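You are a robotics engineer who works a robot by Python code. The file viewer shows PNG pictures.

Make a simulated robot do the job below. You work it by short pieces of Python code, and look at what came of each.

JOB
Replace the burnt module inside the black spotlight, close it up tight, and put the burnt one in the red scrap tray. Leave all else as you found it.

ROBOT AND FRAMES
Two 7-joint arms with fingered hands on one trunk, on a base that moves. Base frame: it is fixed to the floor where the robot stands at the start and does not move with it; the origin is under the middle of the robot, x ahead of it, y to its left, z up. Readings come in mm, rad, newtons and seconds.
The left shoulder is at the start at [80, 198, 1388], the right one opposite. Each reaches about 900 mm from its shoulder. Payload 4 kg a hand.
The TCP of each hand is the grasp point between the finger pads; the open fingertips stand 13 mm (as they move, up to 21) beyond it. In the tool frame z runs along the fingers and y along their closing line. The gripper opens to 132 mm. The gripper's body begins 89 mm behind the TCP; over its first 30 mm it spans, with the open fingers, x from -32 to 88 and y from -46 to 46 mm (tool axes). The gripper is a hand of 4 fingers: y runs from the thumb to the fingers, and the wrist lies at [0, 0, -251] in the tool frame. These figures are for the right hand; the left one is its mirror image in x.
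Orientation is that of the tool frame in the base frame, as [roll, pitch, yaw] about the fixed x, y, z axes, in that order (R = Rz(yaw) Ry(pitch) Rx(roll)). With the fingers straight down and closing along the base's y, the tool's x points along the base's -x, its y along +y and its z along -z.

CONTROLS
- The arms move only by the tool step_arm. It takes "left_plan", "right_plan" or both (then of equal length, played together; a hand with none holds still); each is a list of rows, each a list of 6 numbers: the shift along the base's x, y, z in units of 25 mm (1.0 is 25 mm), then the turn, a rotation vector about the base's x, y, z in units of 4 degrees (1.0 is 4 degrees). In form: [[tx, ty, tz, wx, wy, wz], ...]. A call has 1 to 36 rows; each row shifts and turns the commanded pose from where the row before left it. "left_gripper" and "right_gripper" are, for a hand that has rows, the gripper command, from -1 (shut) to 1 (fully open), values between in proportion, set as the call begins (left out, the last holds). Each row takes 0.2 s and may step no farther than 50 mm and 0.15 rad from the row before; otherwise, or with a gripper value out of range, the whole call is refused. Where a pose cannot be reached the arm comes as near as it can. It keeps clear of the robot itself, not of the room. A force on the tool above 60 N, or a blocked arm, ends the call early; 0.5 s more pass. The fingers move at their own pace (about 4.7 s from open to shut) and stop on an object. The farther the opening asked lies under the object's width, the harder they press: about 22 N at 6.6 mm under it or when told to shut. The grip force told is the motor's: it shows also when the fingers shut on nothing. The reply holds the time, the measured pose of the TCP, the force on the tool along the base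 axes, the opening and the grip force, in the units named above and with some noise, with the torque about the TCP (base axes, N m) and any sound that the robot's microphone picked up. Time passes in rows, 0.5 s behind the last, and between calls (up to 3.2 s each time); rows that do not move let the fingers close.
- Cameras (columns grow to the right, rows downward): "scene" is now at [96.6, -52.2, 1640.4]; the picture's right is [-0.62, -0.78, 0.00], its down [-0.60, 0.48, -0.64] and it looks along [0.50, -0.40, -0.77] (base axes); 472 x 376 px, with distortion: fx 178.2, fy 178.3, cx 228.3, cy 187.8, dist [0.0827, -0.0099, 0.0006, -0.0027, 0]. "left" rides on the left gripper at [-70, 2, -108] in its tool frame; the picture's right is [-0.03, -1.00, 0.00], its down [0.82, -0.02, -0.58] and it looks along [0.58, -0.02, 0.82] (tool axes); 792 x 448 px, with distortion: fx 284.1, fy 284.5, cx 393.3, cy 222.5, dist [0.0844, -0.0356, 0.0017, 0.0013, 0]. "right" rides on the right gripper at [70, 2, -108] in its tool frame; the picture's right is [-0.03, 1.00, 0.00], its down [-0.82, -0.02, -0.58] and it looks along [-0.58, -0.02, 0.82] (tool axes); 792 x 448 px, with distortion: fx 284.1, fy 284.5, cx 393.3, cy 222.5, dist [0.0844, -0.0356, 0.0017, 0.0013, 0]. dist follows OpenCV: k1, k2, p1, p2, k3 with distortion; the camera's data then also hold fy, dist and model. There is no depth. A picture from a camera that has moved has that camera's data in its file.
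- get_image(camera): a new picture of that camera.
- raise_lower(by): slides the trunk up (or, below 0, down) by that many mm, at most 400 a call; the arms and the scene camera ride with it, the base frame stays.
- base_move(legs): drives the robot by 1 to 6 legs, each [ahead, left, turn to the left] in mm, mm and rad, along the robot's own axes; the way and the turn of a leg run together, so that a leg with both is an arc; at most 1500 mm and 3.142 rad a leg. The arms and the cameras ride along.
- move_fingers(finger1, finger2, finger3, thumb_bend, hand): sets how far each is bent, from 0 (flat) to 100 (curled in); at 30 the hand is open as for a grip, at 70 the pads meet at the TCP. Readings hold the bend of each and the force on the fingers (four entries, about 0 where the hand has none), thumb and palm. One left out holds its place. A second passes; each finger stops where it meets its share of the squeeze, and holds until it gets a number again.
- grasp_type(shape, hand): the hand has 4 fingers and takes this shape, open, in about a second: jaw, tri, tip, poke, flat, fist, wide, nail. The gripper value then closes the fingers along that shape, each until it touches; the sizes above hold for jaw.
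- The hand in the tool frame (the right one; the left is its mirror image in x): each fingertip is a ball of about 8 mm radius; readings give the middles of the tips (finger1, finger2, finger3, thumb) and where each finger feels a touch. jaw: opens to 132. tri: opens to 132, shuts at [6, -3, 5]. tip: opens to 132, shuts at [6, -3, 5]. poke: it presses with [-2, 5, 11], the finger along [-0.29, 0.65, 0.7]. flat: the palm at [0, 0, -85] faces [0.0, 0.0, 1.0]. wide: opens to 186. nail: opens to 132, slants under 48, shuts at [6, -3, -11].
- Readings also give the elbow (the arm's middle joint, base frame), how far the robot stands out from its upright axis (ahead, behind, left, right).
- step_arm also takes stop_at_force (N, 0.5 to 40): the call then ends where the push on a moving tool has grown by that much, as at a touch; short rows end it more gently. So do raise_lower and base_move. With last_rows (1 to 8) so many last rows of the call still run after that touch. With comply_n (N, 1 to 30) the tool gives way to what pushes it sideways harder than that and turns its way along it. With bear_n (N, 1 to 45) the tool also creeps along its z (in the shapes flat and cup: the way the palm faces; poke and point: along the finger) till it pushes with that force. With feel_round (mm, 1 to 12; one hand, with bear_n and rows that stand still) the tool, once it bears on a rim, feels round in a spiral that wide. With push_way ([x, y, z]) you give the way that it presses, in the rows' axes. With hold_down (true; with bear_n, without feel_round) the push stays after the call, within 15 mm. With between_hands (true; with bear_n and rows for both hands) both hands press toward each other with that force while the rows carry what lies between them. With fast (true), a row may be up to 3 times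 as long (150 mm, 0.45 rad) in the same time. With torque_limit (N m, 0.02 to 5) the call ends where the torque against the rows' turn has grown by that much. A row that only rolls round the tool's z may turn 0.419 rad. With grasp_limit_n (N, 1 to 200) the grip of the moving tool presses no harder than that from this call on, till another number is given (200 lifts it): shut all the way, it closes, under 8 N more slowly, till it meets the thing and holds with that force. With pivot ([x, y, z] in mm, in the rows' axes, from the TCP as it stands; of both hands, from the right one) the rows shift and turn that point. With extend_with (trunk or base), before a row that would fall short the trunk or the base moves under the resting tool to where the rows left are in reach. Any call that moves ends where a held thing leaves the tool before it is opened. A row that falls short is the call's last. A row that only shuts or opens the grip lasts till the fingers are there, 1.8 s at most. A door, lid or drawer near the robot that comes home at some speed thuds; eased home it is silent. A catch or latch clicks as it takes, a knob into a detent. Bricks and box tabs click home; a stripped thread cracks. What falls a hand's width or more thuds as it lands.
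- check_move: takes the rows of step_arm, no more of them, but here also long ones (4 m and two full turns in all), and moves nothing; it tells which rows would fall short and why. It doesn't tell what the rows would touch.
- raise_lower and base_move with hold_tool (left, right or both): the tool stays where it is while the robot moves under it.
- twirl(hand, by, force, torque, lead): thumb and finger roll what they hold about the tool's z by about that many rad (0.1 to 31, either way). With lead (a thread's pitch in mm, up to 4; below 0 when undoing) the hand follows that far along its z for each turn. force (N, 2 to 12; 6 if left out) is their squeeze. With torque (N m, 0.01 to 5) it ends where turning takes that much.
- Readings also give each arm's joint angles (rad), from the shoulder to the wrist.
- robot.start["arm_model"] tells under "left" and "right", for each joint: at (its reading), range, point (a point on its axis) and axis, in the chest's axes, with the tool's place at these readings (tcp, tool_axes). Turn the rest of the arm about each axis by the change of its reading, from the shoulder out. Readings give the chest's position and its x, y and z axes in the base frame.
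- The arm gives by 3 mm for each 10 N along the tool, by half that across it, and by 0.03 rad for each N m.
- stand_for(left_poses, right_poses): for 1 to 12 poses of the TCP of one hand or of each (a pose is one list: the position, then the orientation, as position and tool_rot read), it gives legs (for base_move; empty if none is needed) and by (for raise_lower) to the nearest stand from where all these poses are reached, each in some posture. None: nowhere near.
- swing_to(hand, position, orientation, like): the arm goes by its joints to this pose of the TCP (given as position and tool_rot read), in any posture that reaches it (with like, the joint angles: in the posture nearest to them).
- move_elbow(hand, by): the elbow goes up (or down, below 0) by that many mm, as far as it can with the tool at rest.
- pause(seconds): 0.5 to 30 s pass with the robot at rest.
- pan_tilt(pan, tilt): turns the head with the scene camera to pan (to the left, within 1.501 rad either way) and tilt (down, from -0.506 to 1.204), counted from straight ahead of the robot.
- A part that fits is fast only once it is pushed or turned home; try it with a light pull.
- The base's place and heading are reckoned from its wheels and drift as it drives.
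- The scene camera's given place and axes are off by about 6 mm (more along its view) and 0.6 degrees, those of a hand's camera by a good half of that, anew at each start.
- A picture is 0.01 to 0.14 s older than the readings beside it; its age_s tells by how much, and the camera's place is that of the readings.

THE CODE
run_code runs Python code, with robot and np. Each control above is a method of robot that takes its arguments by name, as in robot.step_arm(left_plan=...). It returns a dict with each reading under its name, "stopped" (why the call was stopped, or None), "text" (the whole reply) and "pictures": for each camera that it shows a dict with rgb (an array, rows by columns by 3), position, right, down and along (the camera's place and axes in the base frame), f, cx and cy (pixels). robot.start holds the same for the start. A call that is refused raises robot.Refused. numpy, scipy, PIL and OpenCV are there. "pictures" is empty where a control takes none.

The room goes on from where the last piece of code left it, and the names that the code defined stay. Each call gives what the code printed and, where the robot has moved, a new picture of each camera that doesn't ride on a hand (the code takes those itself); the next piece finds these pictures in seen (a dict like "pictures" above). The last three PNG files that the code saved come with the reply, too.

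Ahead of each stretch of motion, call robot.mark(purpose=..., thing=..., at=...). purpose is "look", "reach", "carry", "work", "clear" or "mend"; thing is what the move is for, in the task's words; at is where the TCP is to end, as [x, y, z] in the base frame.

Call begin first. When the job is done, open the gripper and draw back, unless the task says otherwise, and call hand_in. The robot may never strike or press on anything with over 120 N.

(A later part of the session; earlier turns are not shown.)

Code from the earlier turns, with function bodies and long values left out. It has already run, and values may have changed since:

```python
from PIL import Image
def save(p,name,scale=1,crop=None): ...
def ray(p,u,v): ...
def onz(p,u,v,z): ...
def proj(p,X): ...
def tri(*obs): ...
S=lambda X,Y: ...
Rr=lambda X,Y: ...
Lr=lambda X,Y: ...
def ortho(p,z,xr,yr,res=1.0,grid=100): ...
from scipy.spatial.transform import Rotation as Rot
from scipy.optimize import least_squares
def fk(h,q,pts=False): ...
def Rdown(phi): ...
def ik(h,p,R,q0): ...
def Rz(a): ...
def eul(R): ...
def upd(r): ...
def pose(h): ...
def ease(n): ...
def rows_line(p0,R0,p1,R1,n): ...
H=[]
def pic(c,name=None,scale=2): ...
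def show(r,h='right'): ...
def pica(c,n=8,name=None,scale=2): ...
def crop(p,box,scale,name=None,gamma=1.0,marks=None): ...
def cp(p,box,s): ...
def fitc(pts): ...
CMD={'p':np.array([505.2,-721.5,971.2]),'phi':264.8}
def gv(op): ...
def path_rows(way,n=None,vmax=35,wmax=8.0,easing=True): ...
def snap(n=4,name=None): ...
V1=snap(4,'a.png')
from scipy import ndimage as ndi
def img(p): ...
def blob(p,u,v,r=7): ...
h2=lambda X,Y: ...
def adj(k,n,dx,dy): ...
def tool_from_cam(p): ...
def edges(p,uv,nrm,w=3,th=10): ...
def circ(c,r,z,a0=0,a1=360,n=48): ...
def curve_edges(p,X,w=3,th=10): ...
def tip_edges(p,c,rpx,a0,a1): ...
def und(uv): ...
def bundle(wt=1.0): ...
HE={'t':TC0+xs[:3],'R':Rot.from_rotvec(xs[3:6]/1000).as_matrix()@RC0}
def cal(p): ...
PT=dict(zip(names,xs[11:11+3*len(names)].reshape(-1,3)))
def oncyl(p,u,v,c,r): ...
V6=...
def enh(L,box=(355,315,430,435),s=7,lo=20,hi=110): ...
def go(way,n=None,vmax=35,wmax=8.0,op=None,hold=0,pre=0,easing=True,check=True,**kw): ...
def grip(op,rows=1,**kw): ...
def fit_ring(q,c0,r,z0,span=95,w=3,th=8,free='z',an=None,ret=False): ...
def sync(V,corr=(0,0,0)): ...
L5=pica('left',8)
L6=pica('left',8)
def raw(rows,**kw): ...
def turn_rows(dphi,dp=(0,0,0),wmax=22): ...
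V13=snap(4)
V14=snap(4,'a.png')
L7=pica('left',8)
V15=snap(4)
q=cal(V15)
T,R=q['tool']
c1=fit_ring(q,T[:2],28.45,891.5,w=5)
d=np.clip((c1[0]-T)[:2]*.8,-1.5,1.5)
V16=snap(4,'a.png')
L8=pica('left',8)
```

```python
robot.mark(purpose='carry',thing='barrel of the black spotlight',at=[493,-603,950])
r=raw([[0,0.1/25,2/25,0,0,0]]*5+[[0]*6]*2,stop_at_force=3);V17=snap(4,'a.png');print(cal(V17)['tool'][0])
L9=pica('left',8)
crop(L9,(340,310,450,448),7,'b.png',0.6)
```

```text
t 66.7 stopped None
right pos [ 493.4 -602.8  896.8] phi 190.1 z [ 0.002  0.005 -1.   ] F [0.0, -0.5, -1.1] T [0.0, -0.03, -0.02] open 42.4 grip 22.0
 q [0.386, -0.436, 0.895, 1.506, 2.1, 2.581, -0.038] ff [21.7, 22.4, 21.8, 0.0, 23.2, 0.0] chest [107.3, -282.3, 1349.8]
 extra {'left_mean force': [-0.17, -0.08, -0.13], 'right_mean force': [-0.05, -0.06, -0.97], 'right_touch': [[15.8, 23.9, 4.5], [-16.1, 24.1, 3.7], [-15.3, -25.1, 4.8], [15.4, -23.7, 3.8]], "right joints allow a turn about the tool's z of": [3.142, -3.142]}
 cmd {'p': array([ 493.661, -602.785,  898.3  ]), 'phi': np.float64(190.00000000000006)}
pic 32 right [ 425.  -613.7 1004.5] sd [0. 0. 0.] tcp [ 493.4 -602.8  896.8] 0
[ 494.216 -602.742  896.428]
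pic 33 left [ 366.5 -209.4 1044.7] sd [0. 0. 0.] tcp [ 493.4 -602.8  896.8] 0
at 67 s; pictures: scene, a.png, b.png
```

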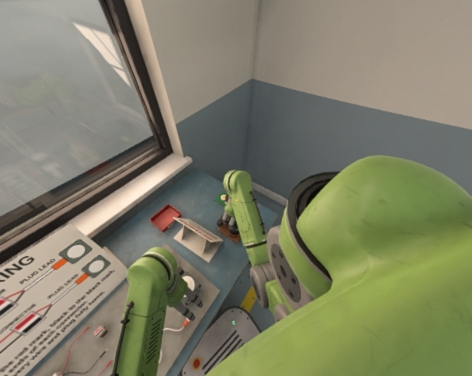

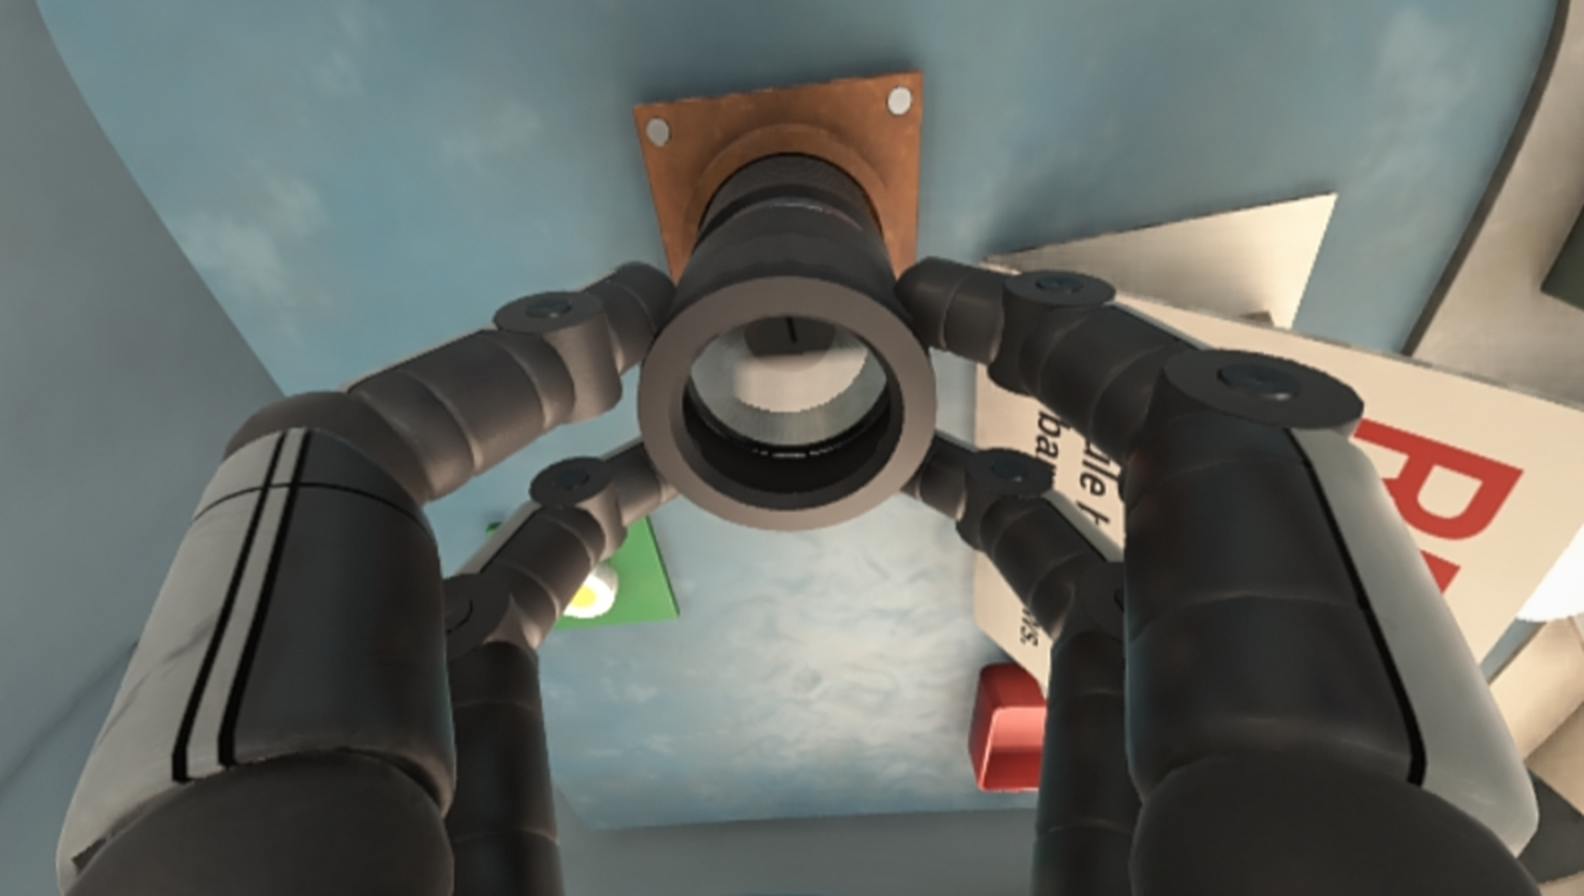

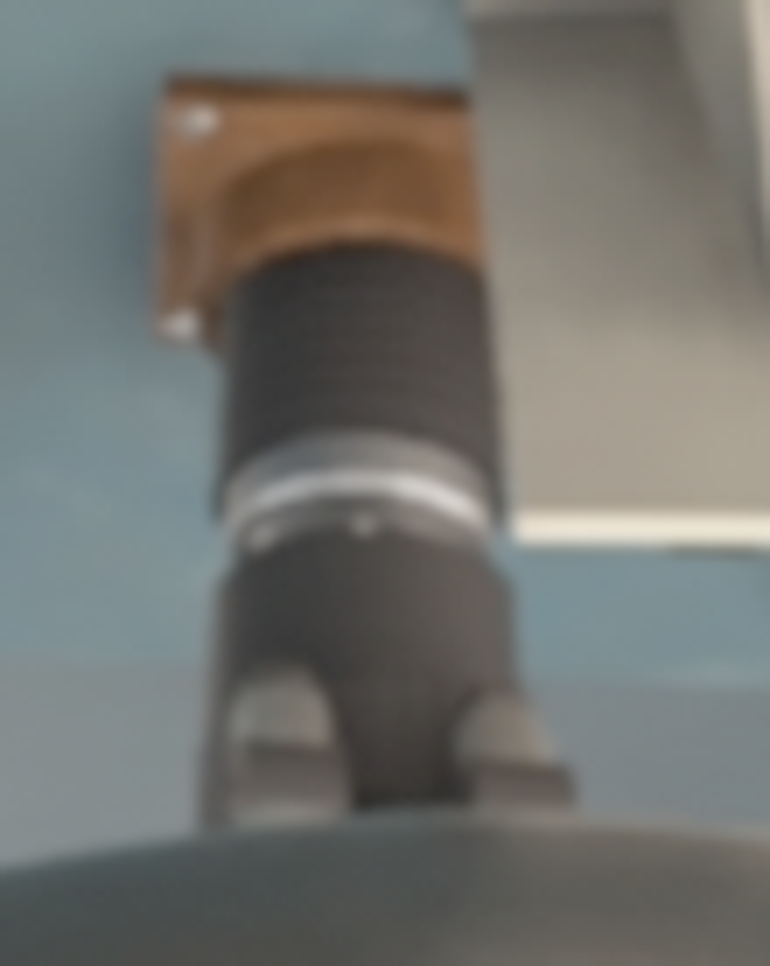

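```python
r=raw([[0,0,4/25,0,0,0]]*8+[[0,0,6/25,0,0,0]]*3,stop_at_force=3);V18=snap(6,'a.png');print(cal(V18)['tool'][0])
L10=pica('left',8)
crop(L10,(340,310,450,448),7,'b.png',0.6);crop(V18,(300,10,490,280),4,'c.png',0.6)
```

```text
t 69.5 stopped None
right pos [ 492.5 -603.7  945.9] phi 190.0 z [ 0.004  0.008 -1.   ] F [0.2, -0.1, -0.4] T [-0.02, 0.03, 0.01] open 42.4 grip 21.6
 q [0.389, -0.552, 1.187, 1.391, 1.963, 2.74, -0.176] ff [21.7, 22.3, 22.0, 0.0, 23.3, 0.1] chest [106.7, -282.1, 1354.4]
 extra {'right_touch': [[16.2, 23.9, 4.6], [-16.4, 23.7, 3.8], [-15.9, -25.4, 4.9], [15.7, -23.7, 3.4]], "right joints allow a turn about the tool's z of": [3.142, -1.047]}
 cmd {'p': array([ 493.661, -602.785,  948.3  ]), 'phi': np.float64(190.00000000000006)}
pic 34 right [ 424.  -614.1 1056.3] sd [0. 0. 0.] tcp [ 492.5 -603.7  945.9] 0
[ 493.323 -602.912  948.32 ]
pic 35 left [ 366.4 -209.4 1044.7] sd [0. 0. 0.] tcp [ 492.5 -603.7  945.9] 0
at 69 s; pictures: scene, a.png, b.png, c.png
```

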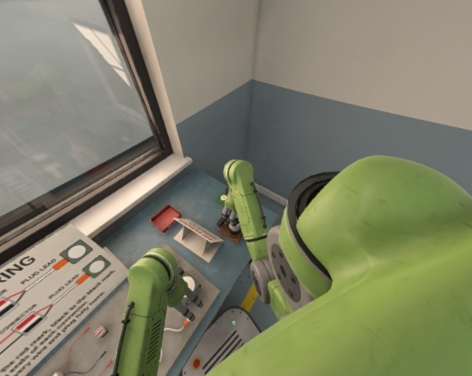

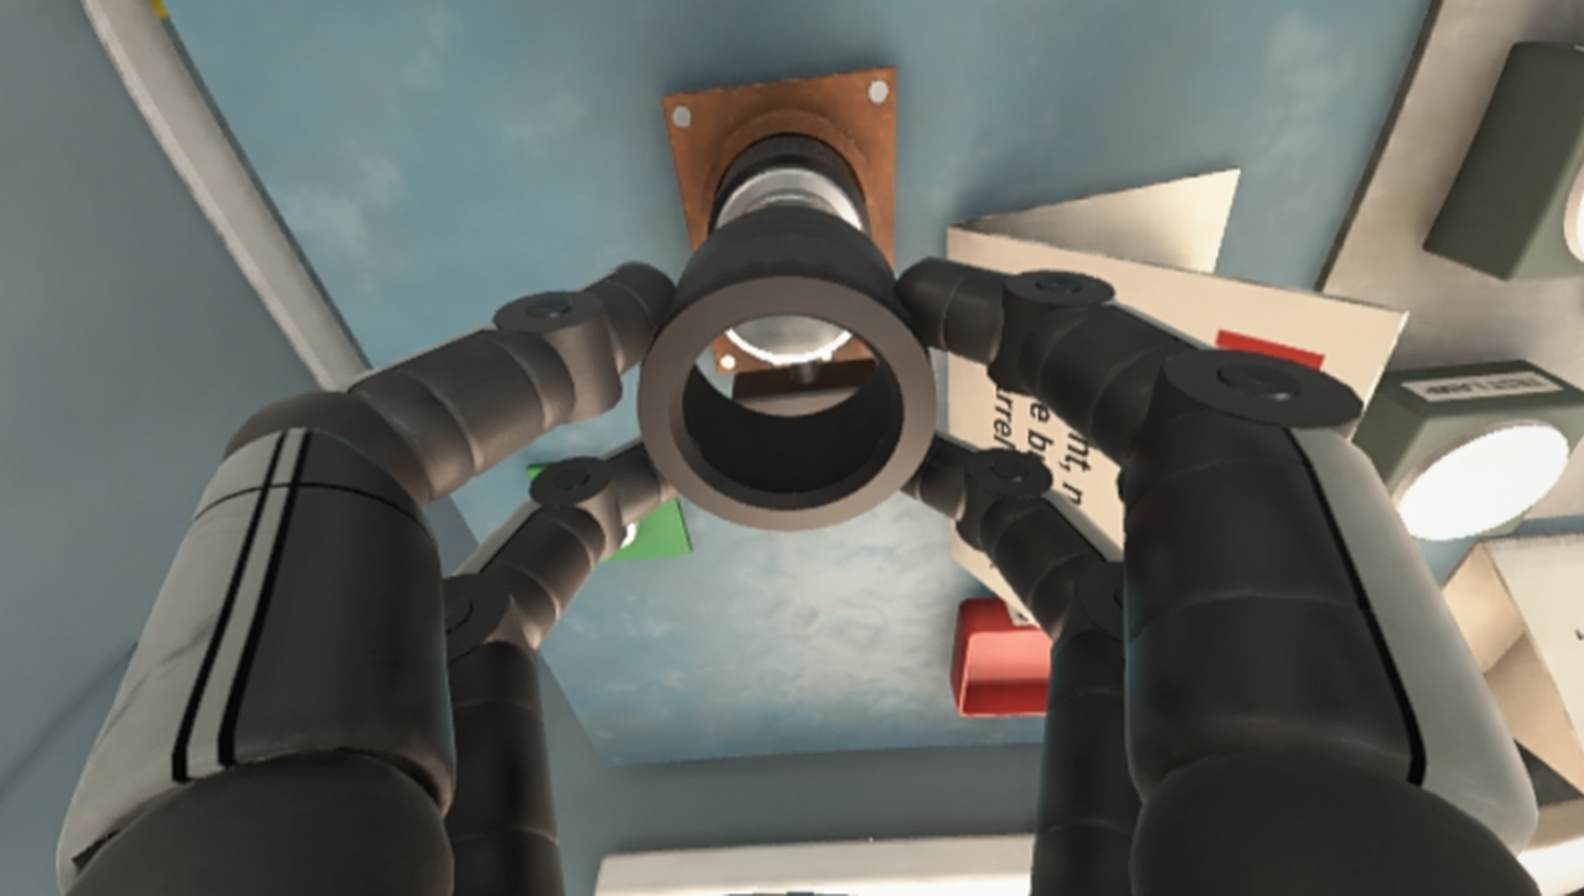

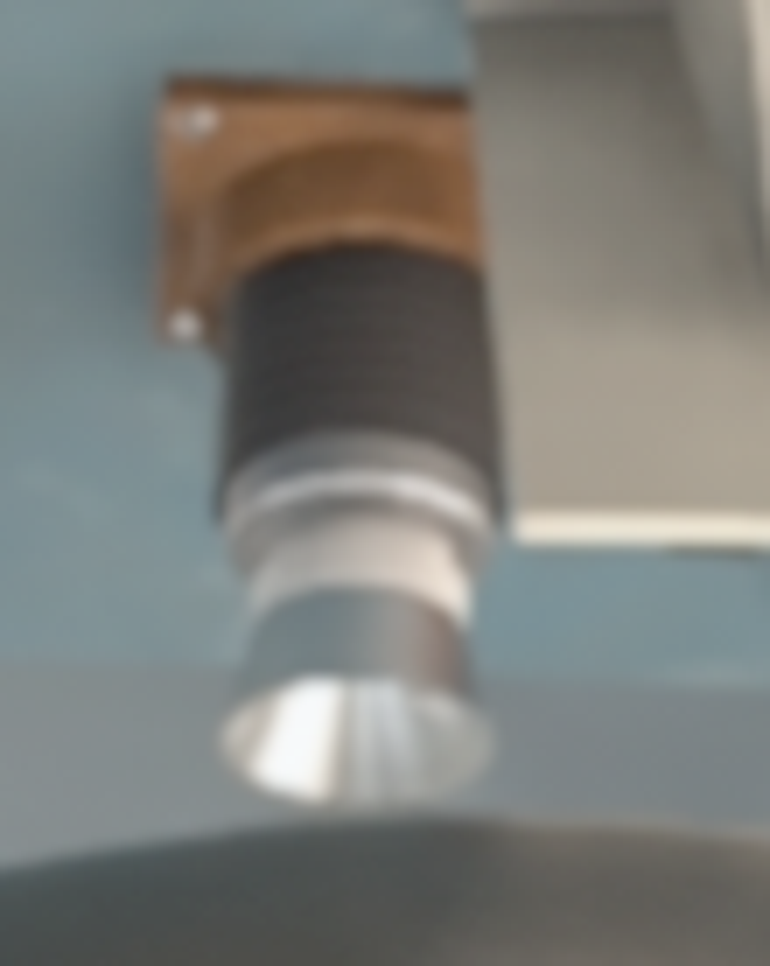

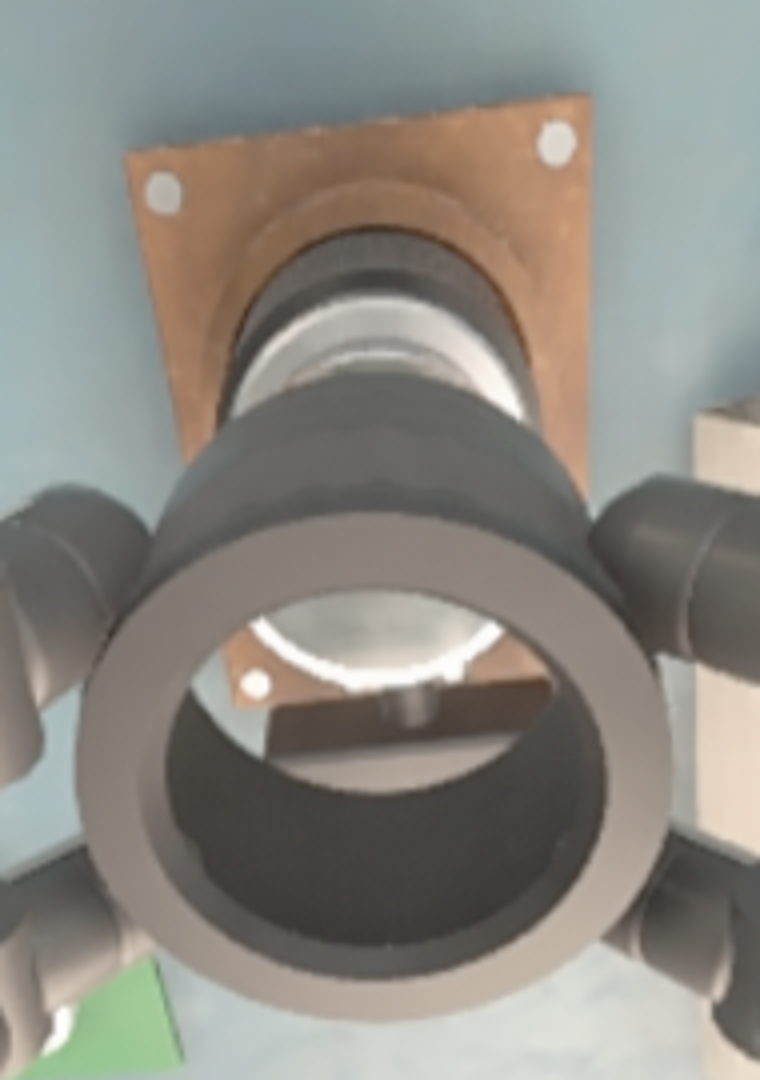

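```python
q=cal(V18);T,R=q['tool'];c1=fit_ring(q,T[:2],28.45,T[2]+7.4,w=4);print(c1,c1[0]-T)
bot=oncyl(q,300+380/4-.5,10+374/4-.5,c1[0][:2],28.45);print('bottom',bot,bot[2]-T[2])
BAR_T=R.T@(c1[0]-T)
CMD['p']=np.array([493.4,-603.,947.3])
assert bot[2]>895
robot.mark(purpose='carry',thing='barrel of the black spotlight',at=[474,-745,829])
r=go([(486,-670,947,225),(475,-738,905,258),(474,-745,880,262)],vmax=25);V19=snap(6,'a.png')
```

```text
(array([ 493.24 , -603.271,  956.33 ]), 60, 0.06) [-0.083 -0.359  8.01 ]
bottom [ 465.    -606.716  911.21 ] -37.10994852540432
rows 14
t 72.9 stopped None
right pos [ 473.6 -744.2  878.5] phi 262.1 z [-0.001  0.001 -1.   ] F [-0.3, -0.6, -0.5] T [-0.02, -0.01, 0.0] open 42.7 grip 22.3
 q [0.747, -0.368, 1.168, 0.956, 2.374, 2.189, -1.377] ff [21.6, 23.5, 22.9, 0.0, 25.8, 0.1] chest [106.6, -281.4, 1357.2]
 extra {'right_touch': [[15.2, 24.3, 4.6], [-16.6, 23.3, 3.7], [-15.4, -25.0, 4.7], [16.1, -25.3, 4.3]], "right joints allow a turn about the tool's z of": [4.712, -1.745]}
 meas-cmd [-0.4  0.8 -1.5] 0.08
pic 36 right [ 463.7 -815.8  986.1] sd [0. 0. 0.] tcp [ 473.6 -744.2  878.5] 0
at 73 s; pictures: scene, a.png
```

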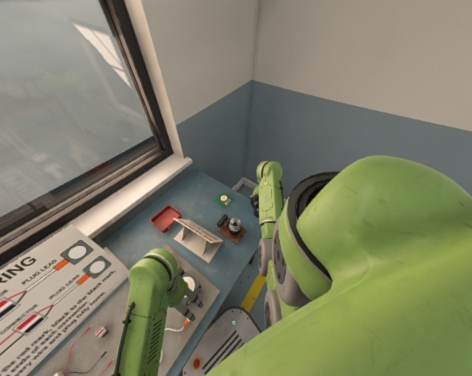

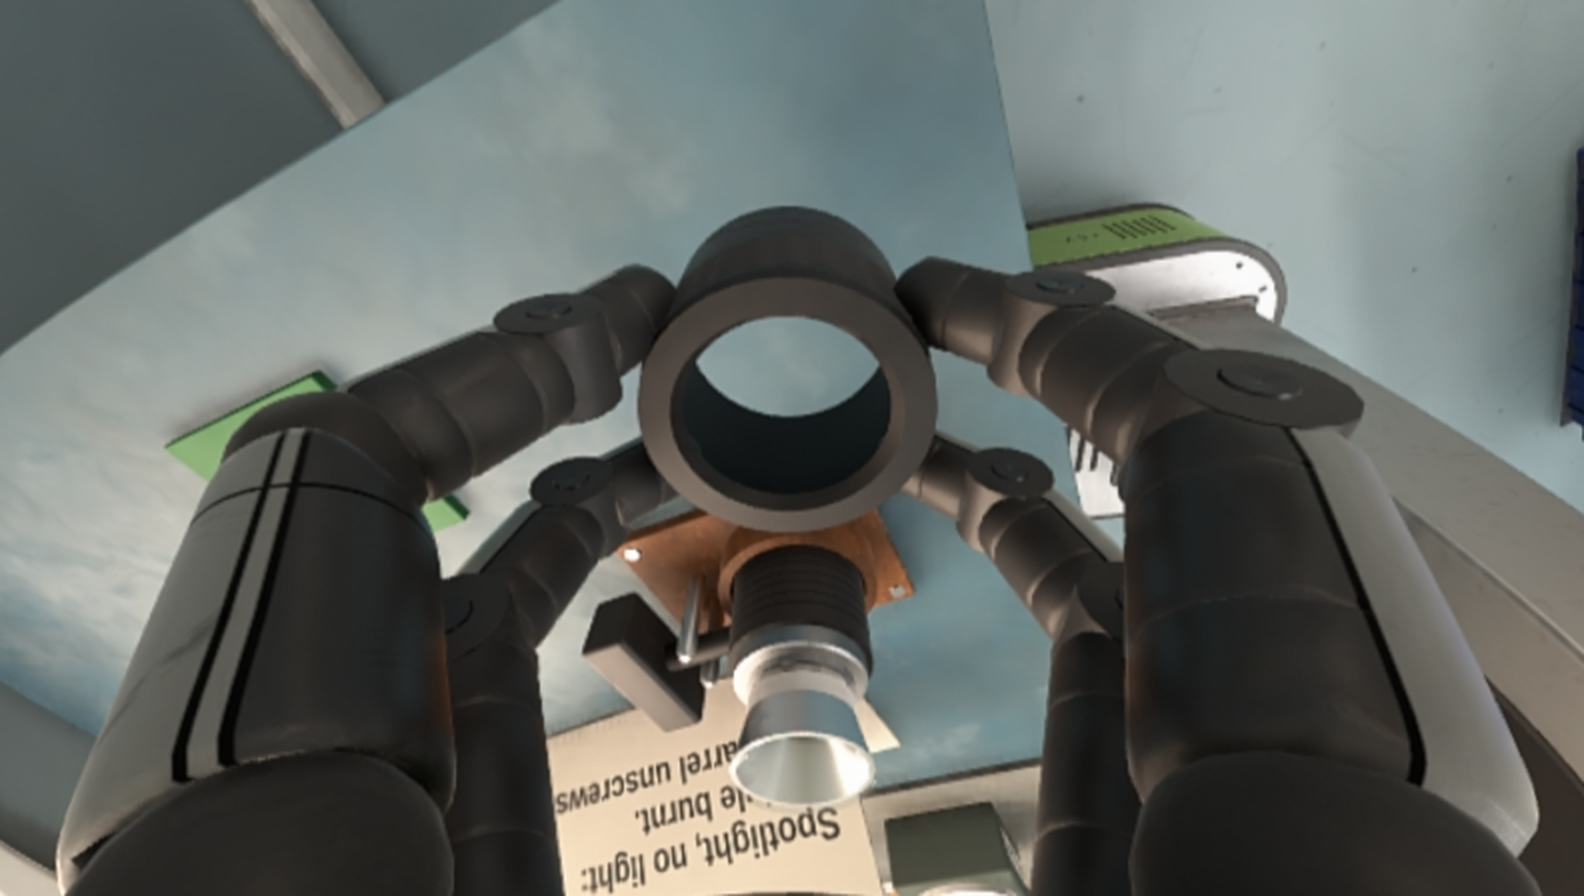

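```python
q=cal(V19);print(q['tool'][0])
print('edges',onz(q,*h2(985,0),782),onz(q,*h2(1030,240),782),onz(q,*h2(560,0),782),onz(q,*h2(0,355),782))
crop(q,(340,260,460,415),9,'a.png',0.9)
r=go([(474,-745,836,262)],vmax=14)
r=raw([[0,0,-1.5/25,0,0,0]]*14,stop_at_force=2.5);V20=snap(4,'b.png');print(cal(V20)['tool'][0])
```

```text
[ 475.207 -746.647  878.044]
edges [ 413.314 -802.368  782.   ] [ 395.91  -737.294  782.   ] [ 524.001 -821.01   782.   ] [ 767.848 -757.765  782.   ]
rows 4
t 74.2 stopped None
right pos [ 471.6 -743.1  834.2] phi 262.1 z [-0.001  0.003 -1.   ] F [0.5, -0.3, -0.8] T [0.0, 0.01, 0.01] open 42.7 grip 22.0
 q [0.747, -0.33, 1.038, 0.953, 2.456, 2.047, -1.293] ff [21.6, 23.6, 22.8, 0.0, 25.8, 0.1] chest [106.9, -281.5, 1357.2]
 extra {'right_touch': [[16.4, 23.7, 5.9], [-15.5, 24.1, 4.1], [-15.7, -24.6, 4.8], [15.8, -24.7, 3.6]], "right joints allow a turn about the tool's z of": [4.363, -1.745]}
 meas-cmd [-2.4  1.9 -1.8] 0.08
t 77.6 stopped stopped in row 14 (right hand): the force on the tool changed by as much as was asked; the commanded pose now lies on the row's line, as far along as the tool got
right pos [ 472.7 -744.2  817. ] phi 262.1 z [ 0.001  0.001 -1.   ] F [0.2, -0.2, 0.4] T [0.0, 0.02, 0.01] open 42.7 grip 22.0
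 q [0.747, -0.302, 0.984, 0.941, 2.489, 1.984, -1.26] ff [22.0, 23.4, 23.3, 0.0, 25.5, 0.1] chest [106.8, -281.4, 1357.2]
 extra {'right_touch': [[16.5, 23.9, 4.7], [-16.4, 23.4, 3.2], [-16.7, -25.1, 3.6], [15.8, -25.1, 3.8]], "right joints allow a turn about the tool's z of": [4.363, -1.745], 'stopped in row 14 (right hand)': "the force on the tool changed by as much as was asked; the commanded pose now lies on the row's line, as far along as the tool got"}
 cmd {'p': array([ 474., -745.,  836.]), 'phi': np.float64(262.0)}
pic 37 right [ 462.3 -814.3  925.8] sd [0. 0. 0.] tcp [ 472.7 -744.2  817. ] 0
[ 473.896 -745.027  817.831]
at 78 s; pictures: scene, a.png, b.png
```

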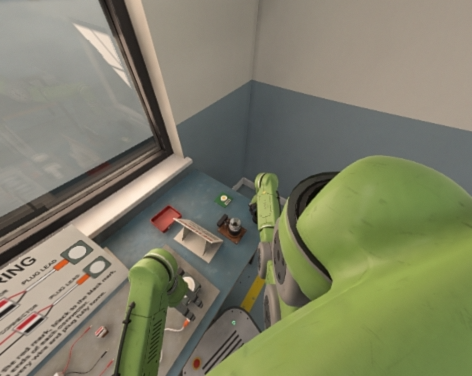

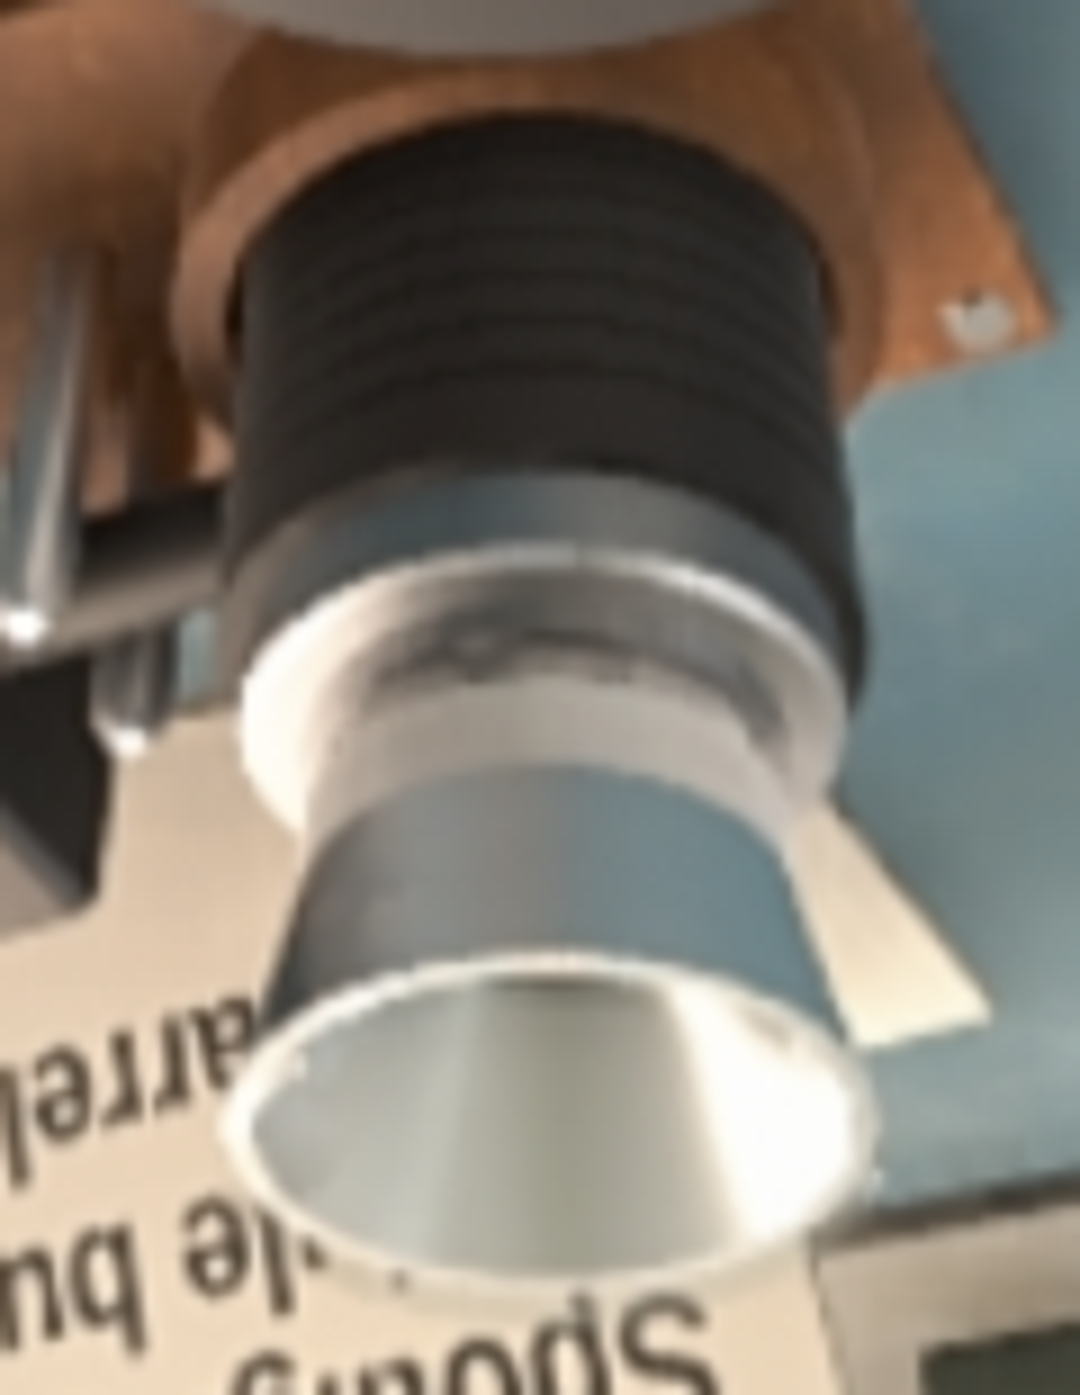

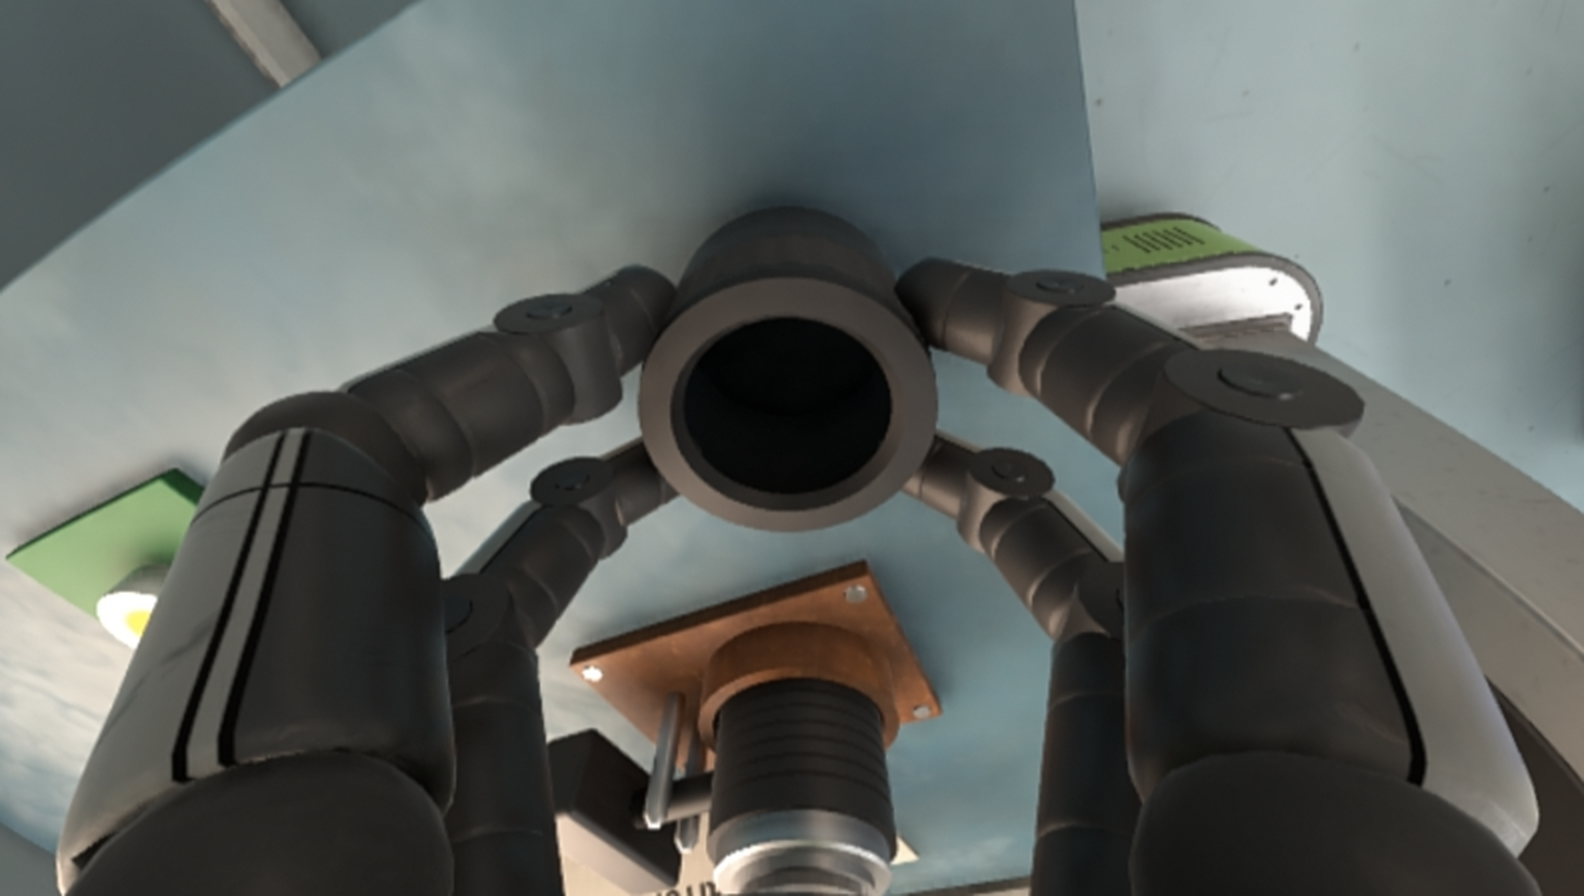

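```python
BAR_PARK=np.array([473.5,-744.7,817.5])
def refine(V,names_,r=6,extra=[]):
    q=cal(V);T,R=q['tool'];ob=[(PT[n],blob(V,*proj(q,PT[n])[0],r=r),.3) for n in names_]+list(extra)
    def mk(x):
        T2=T+x[:3];R2=Rot.from_rotvec(x[3:]/1000).as_matrix()@R;w=dict(q);w['position']=T2+R2@HE['t'];w['right'],w['down'],w['along']=(R2@HE['R']).T;w['tool']=(T2,R2);return w
    f=lambda x:np.concatenate([x[:3]/.8,x[3:]/1.5]+[(proj(mk(x),X)[0]-uv)/s for X,uv,s in ob])
    s=least_squares(f,np.zeros(6));print('refine',s.x,s.fun[6:]);return mk(s.x)
q=refine(V19,['nl','fr'],5);Q19=q
e=cp(q,(340,260),9)
def fit_rz(pts,c,r0,z0,freec=False):
    Rs=[ray(*p) for p in pts]
    def f(x):
        cc=x[2:4] if freec else c
        return np.r_[[np.linalg.norm((o+d*(x[1]-o[2])/d[2])[:2]-cc)-x[0] for o,d in Rs],(x[2:4]-c)*.2]
    s=least_squares(f,[r0,z0,c[0],c[1]]);return s.x,s.fun[:-2].round(1)
C=np.array([493.4,-602.7])
print('neck top',fit_rz([e(555,545),e(242,720),e(848,740),e(340,598),e(760,610),e(270,800)],C,25,850,True))
print('refl top outer',fit_rz([e(550,955),e(228,1110),e(870,1110),e(350,990),e(750,990)],C,23,880,True))
print('refl top inner',fit_rz([e(550,980),e(250,1130),e(550,1280),e(350,1232),e(350,1022),e(750,1245)],C,21,880,True))
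print('lens',fit_rz([e(220,1135),e(882,1140),e(550,1315),e(700,1300)],C,23,884,True))
print('refl bot',fit_rz([e(555,765),e(310,858),e(785,850),e(420,785),e(690,787)],C,19,865,True))
for r_ in (18,18.5,19): print(r_,oncyl(*e(555,765),C,r_),oncyl(*e(555,680),C,r_))
print(oncyl(*e(550,468),C,25.5))
# silhouette radii
for X in [(310,790),(795,830),(300,880),(797,880),(262,1000),(845,1020)]:
    o,d=ray(*e(*X));n=np.array([-d[1],d[0]])/np.linalg.norm(d[:2]);s=(C-o[:2])@d[:2]/(d[:2]@d[:2]);print(X,round(float((o[:2]-C)@n),1),round(o[2]+s*d[2],1))
# new module
q6=cal(V6);q1=cal(V1);q2=cal(H[2])
def ycent(p,u,v,r=22):
    I=img(p);u0,v0=int(u),int(v);w=I[v0-r:v0+r+1,u0-r:u0+r+1];m=(w[...,0]>200)&(w[...,0]-w[...,2]>45)
    l,_=ndi.label(m);m=l==l[r,r];yy,xx=np.nonzero(m);return u0-r+xx.mean(),v0-r+yy.mean()
print('new',tri((q6,*ycent(V6,*h2(1508,181))),(q1,*ycent(V1,*h2(740,526))),(q2,*ycent(H[2],150+371/4,70+298/4))))
crop(q6,(690,40,792,135),10,'a.png',1.8)
```

```text
refine [-0.318  1.605 -1.136 -1.031 -2.187  2.438] [-1.23  -3.318  1.466  3.432]
neck top (array([  25.687,  848.848,  493.684, -602.846]), array([ 0.5,  0.1,  0.3, -0.1, -0.7, -0.1]))
refl top outer (array([  24.085,  879.939,  493.925, -602.776]), array([-0.1,  0. , -0. ,  0.1,  0.1]))
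refl top inner (array([  22.131,  880.598,  493.374, -602.842]), array([-0.3,  0.7,  0. , -0.7, -0. ,  0.2]))
lens (array([  24.622,  882.051,  493.801, -602.77 ]), array([ 0.1, -0.1, -0.2,  0.2]))
refl bot (array([  20.618,  863.872,  493.479, -602.712]), array([-0. ,  0. , -0. , -0. ,  0.1]))
18 [ 490.336 -620.437  862.288] [ 490.172 -620.408  855.169]
18.5 [ 490.268 -620.933  862.595] [ 490.105 -620.904  855.495]
19 [ 490.201 -621.429  862.902] [ 490.038 -621.4    855.822]
[ 489.139 -627.842  841.   ]
(310, 790) -19.9 854.3
(795, 830) 20.2 858.2
(300, 880) -20.3 861.9
(797, 880) 20.0 862.3
(262, 1000) -22.7 871.6
(845, 1020) 22.5 873.4
new (array([ 684.16 , -683.326,  797.94 ]), [0.2, 0.3, 0.2])
at 78 s; pictures: a.png
```

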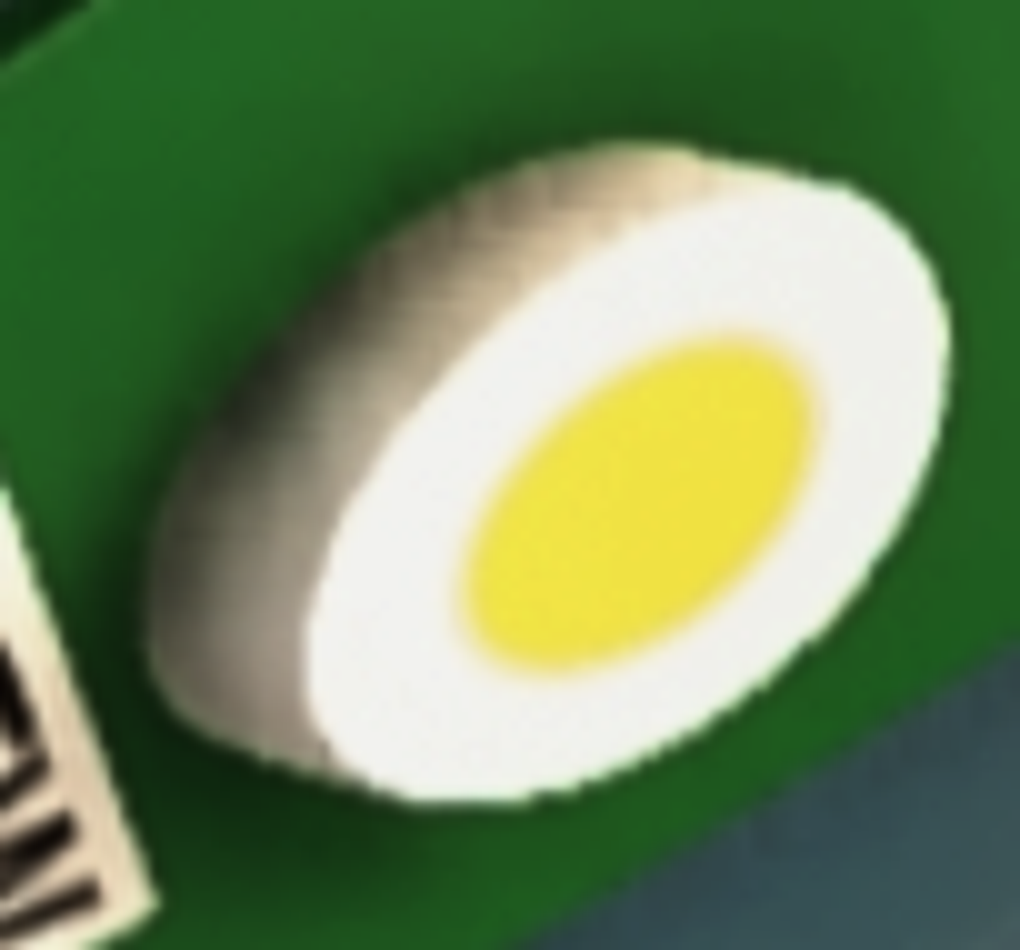

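```python
print(fit_ring(q6,(684.2,-683.3),19,797.9,span=178,free='r',w=5),fit_ring(q1,(684.2,-683.3),19,797.9,span=100,free='r',w=3))
g=cp(q6,(690,40),10)
for X in [(290,315),(440,200),(180,470)]: print(oncyl(*g(*X),np.array([684.2,-683.3]),19))
q=cal(V19);e=cp(q,(340,260),9)
print(proj(q,[PT['nl'],PT['fr']]),e(978,322)[1:],blob(V19,*h2(632,554),r=5))
q=refine(V19,['fr'],5,[(PT['nl'],e(978,322)[1:],.4)]);e=cp(q,(340,260),9)
print('neck top',fit_rz([e(555,545),e(242,720),e(848,740),e(340,598),e(760,610),e(270,800)],C,25,850,True))
print('refl top outer',fit_rz([e(550,955),e(228,1110),e(870,1110),e(350,990),e(750,990)],C,23,880,True))
print('lens',fit_rz([e(220,1135),e(882,1140),e(550,1315),e(700,1300)],C,23,884,True))
print('refl bot',fit_rz([e(555,765),e(310,858),e(785,850),e(420,785),e(690,787)],C,19,865,True))
for r_ in (19,20): print(r_,[oncyl(*e(555,y),C,r_)[2].round(1) for y in (765,680,640,620)])
print(oncyl(*e(550,468),C,25.5))
crop(q,(355,300,445,410),12,'a.png',1.6)
```

```text
(array([ 683.928, -683.533,   17.266]), 58, 0.14) (array([ 684.078, -682.92 ,   17.501]), 60, 0.09)
[ 672.768 -668.124  788.298]
[ 679.781 -664.821  789.041]
[ 667.245 -674.726  788.395]
[[449.757 297.066]
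 [317.041 278.515]] (448.1666666666667, 295.27777777777777) (np.float64(315.24227484841754), np.float64(276.98347036602013))
refine [-1.159  1.192  0.743  0.882  0.597  0.504] [ 0.518 -0.07   0.083  0.855]
neck top (array([  25.743,  850.614,  493.12 , -602.779]), array([ 0.5,  0.1,  0.4, -0.1, -0.7, -0.2]))
refl top outer (array([  24.149,  881.756,  493.477, -602.713]), array([-0.1, -0. ,  0. ,  0.1,  0. ]))
lens (array([  24.696,  883.951,  493.331, -602.708]), array([ 0. , -0.1, -0.2,  0.3]))
refl bot (array([  20.651,  865.653,  493.004, -602.645]), array([-0., -0., -0.,  0.,  0.]))
19 [np.float64(864.7), np.float64(857.6), np.float64(854.1), np.float64(852.3)]
20 [np.float64(865.3), np.float64(858.2), np.float64(854.7), np.float64(852.9)]
[ 488.491 -627.723  842.689]
at 78 s; pictures: a.png
```

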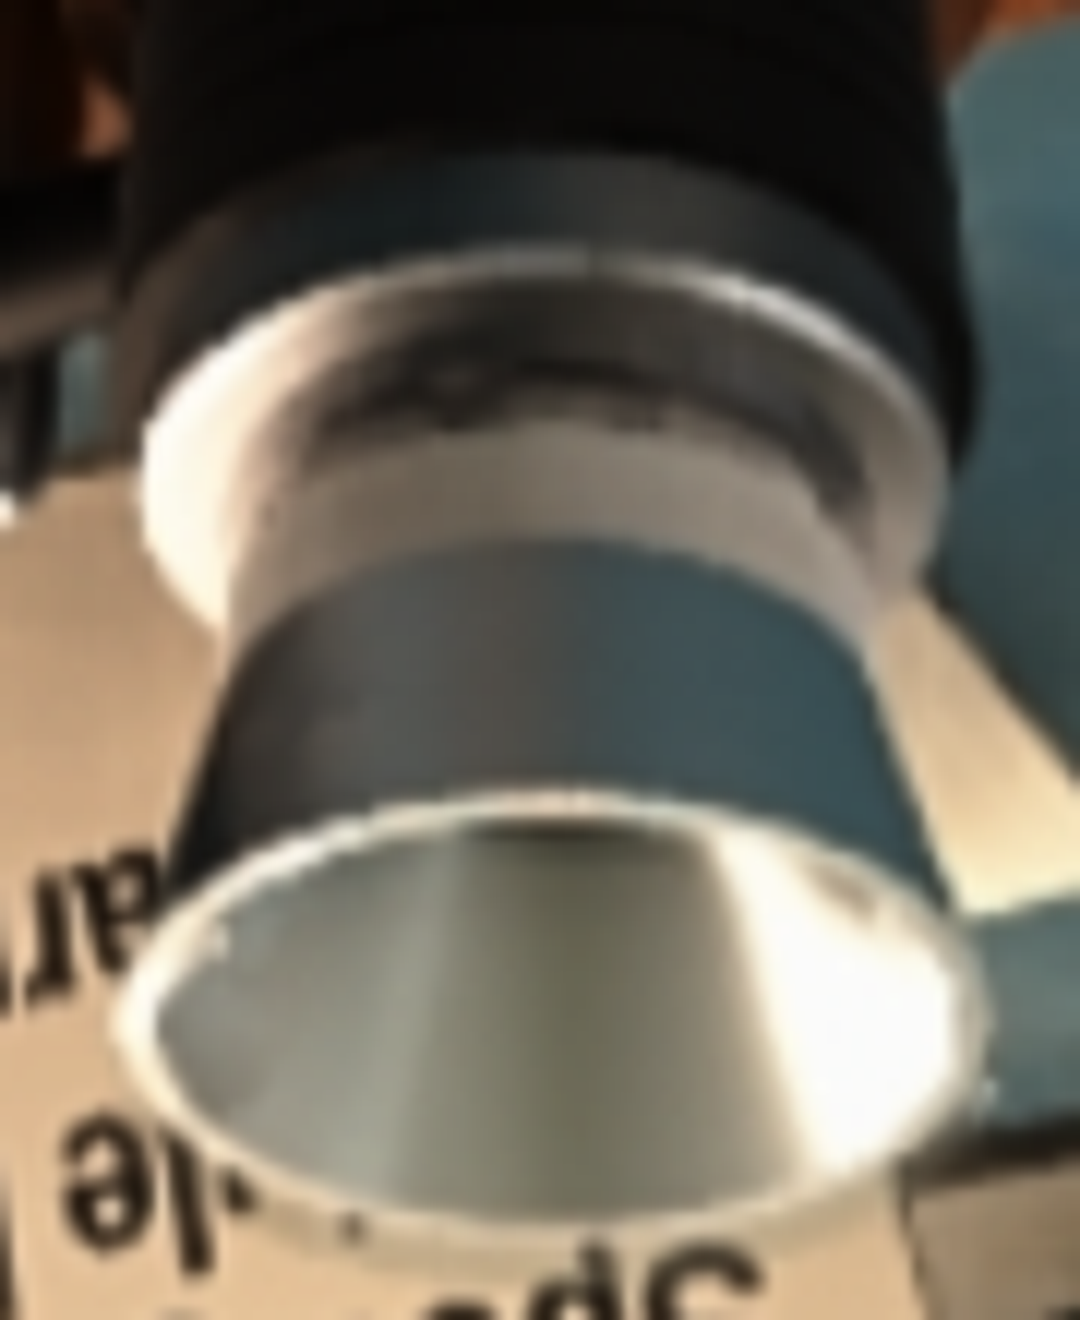

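```python
CMD['p']=BAR_PARK.copy();CMD['phi']=262.
robot.mark(purpose='clear',thing='barrel of the black spotlight',at=[473.5,-744.7,850])
r=grip(60)
robot.mark(purpose='reach',thing='reflector of the black spotlight',at=[493.3,-602.7,875.5])
r=go([(473.5,-744.7,848,262),(478,-715,895,255),(490,-625,915,240),(493.3,-602.7,906,235)],vmax=25);V21=snap(6,'a.png')
q=cal(V21);print(q['tool'][0]);crop(q,(300,40,490,230),6,'b.png',1.0,[circ(C,24.6,884),circ(C,25.7,850.6),np.array(list(PT.values()))])
```

```text
t 78.7 stopped None
right pos [ 472.8 -744.4  816.8] phi 262.1 z [-0.001  0.001 -1.   ] F [0.2, 0.3, 0.0] T [0.03, 0.01, 0.02] open 60.3 grip 0.1
 q [0.747, -0.302, 0.984, 0.939, 2.489, 1.984, -1.26] ff [0.0, 0.1, 0.1, 0.0, 0.0, 0.0] chest [106.8, -281.5, 1357.2]
 extra {'left_mean force': [0.12, -0.06, -0.09], 'right_mean force': [-0.07, 0.07, 0.38], "right joints allow a turn about the tool's z of": [4.363, -1.745]}
rows 11
t 81.3 stopped None
right pos [ 492.8 -601.1  904.1] phi 235.0 z [-0.    -0.003 -1.   ] F [0.0, -0.2, 0.4] T [0.01, 0.02, -0.01] open 60.2 grip 0.1
 q [0.377, -0.597, 1.183, 1.292, 2.227, 2.398, -0.677] ff [0.0, 0.0, 0.0, 0.1, 0.0, 0.0] chest [106.8, -280.9, 1357.2]
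 extra {"right joints allow a turn about the tool's z of": [4.014, -1.571]}
 meas-cmd [-0.5  1.6 -1.9] 0.04
pic 38 right [ 451.5 -658.5 1013.8] sd [0. 0. 0.] tcp [ 492.8 -601.1  904.1] 0
[ 492.903 -602.806  905.29 ]
at 81 s; pictures: scene, a.png, b.png
```

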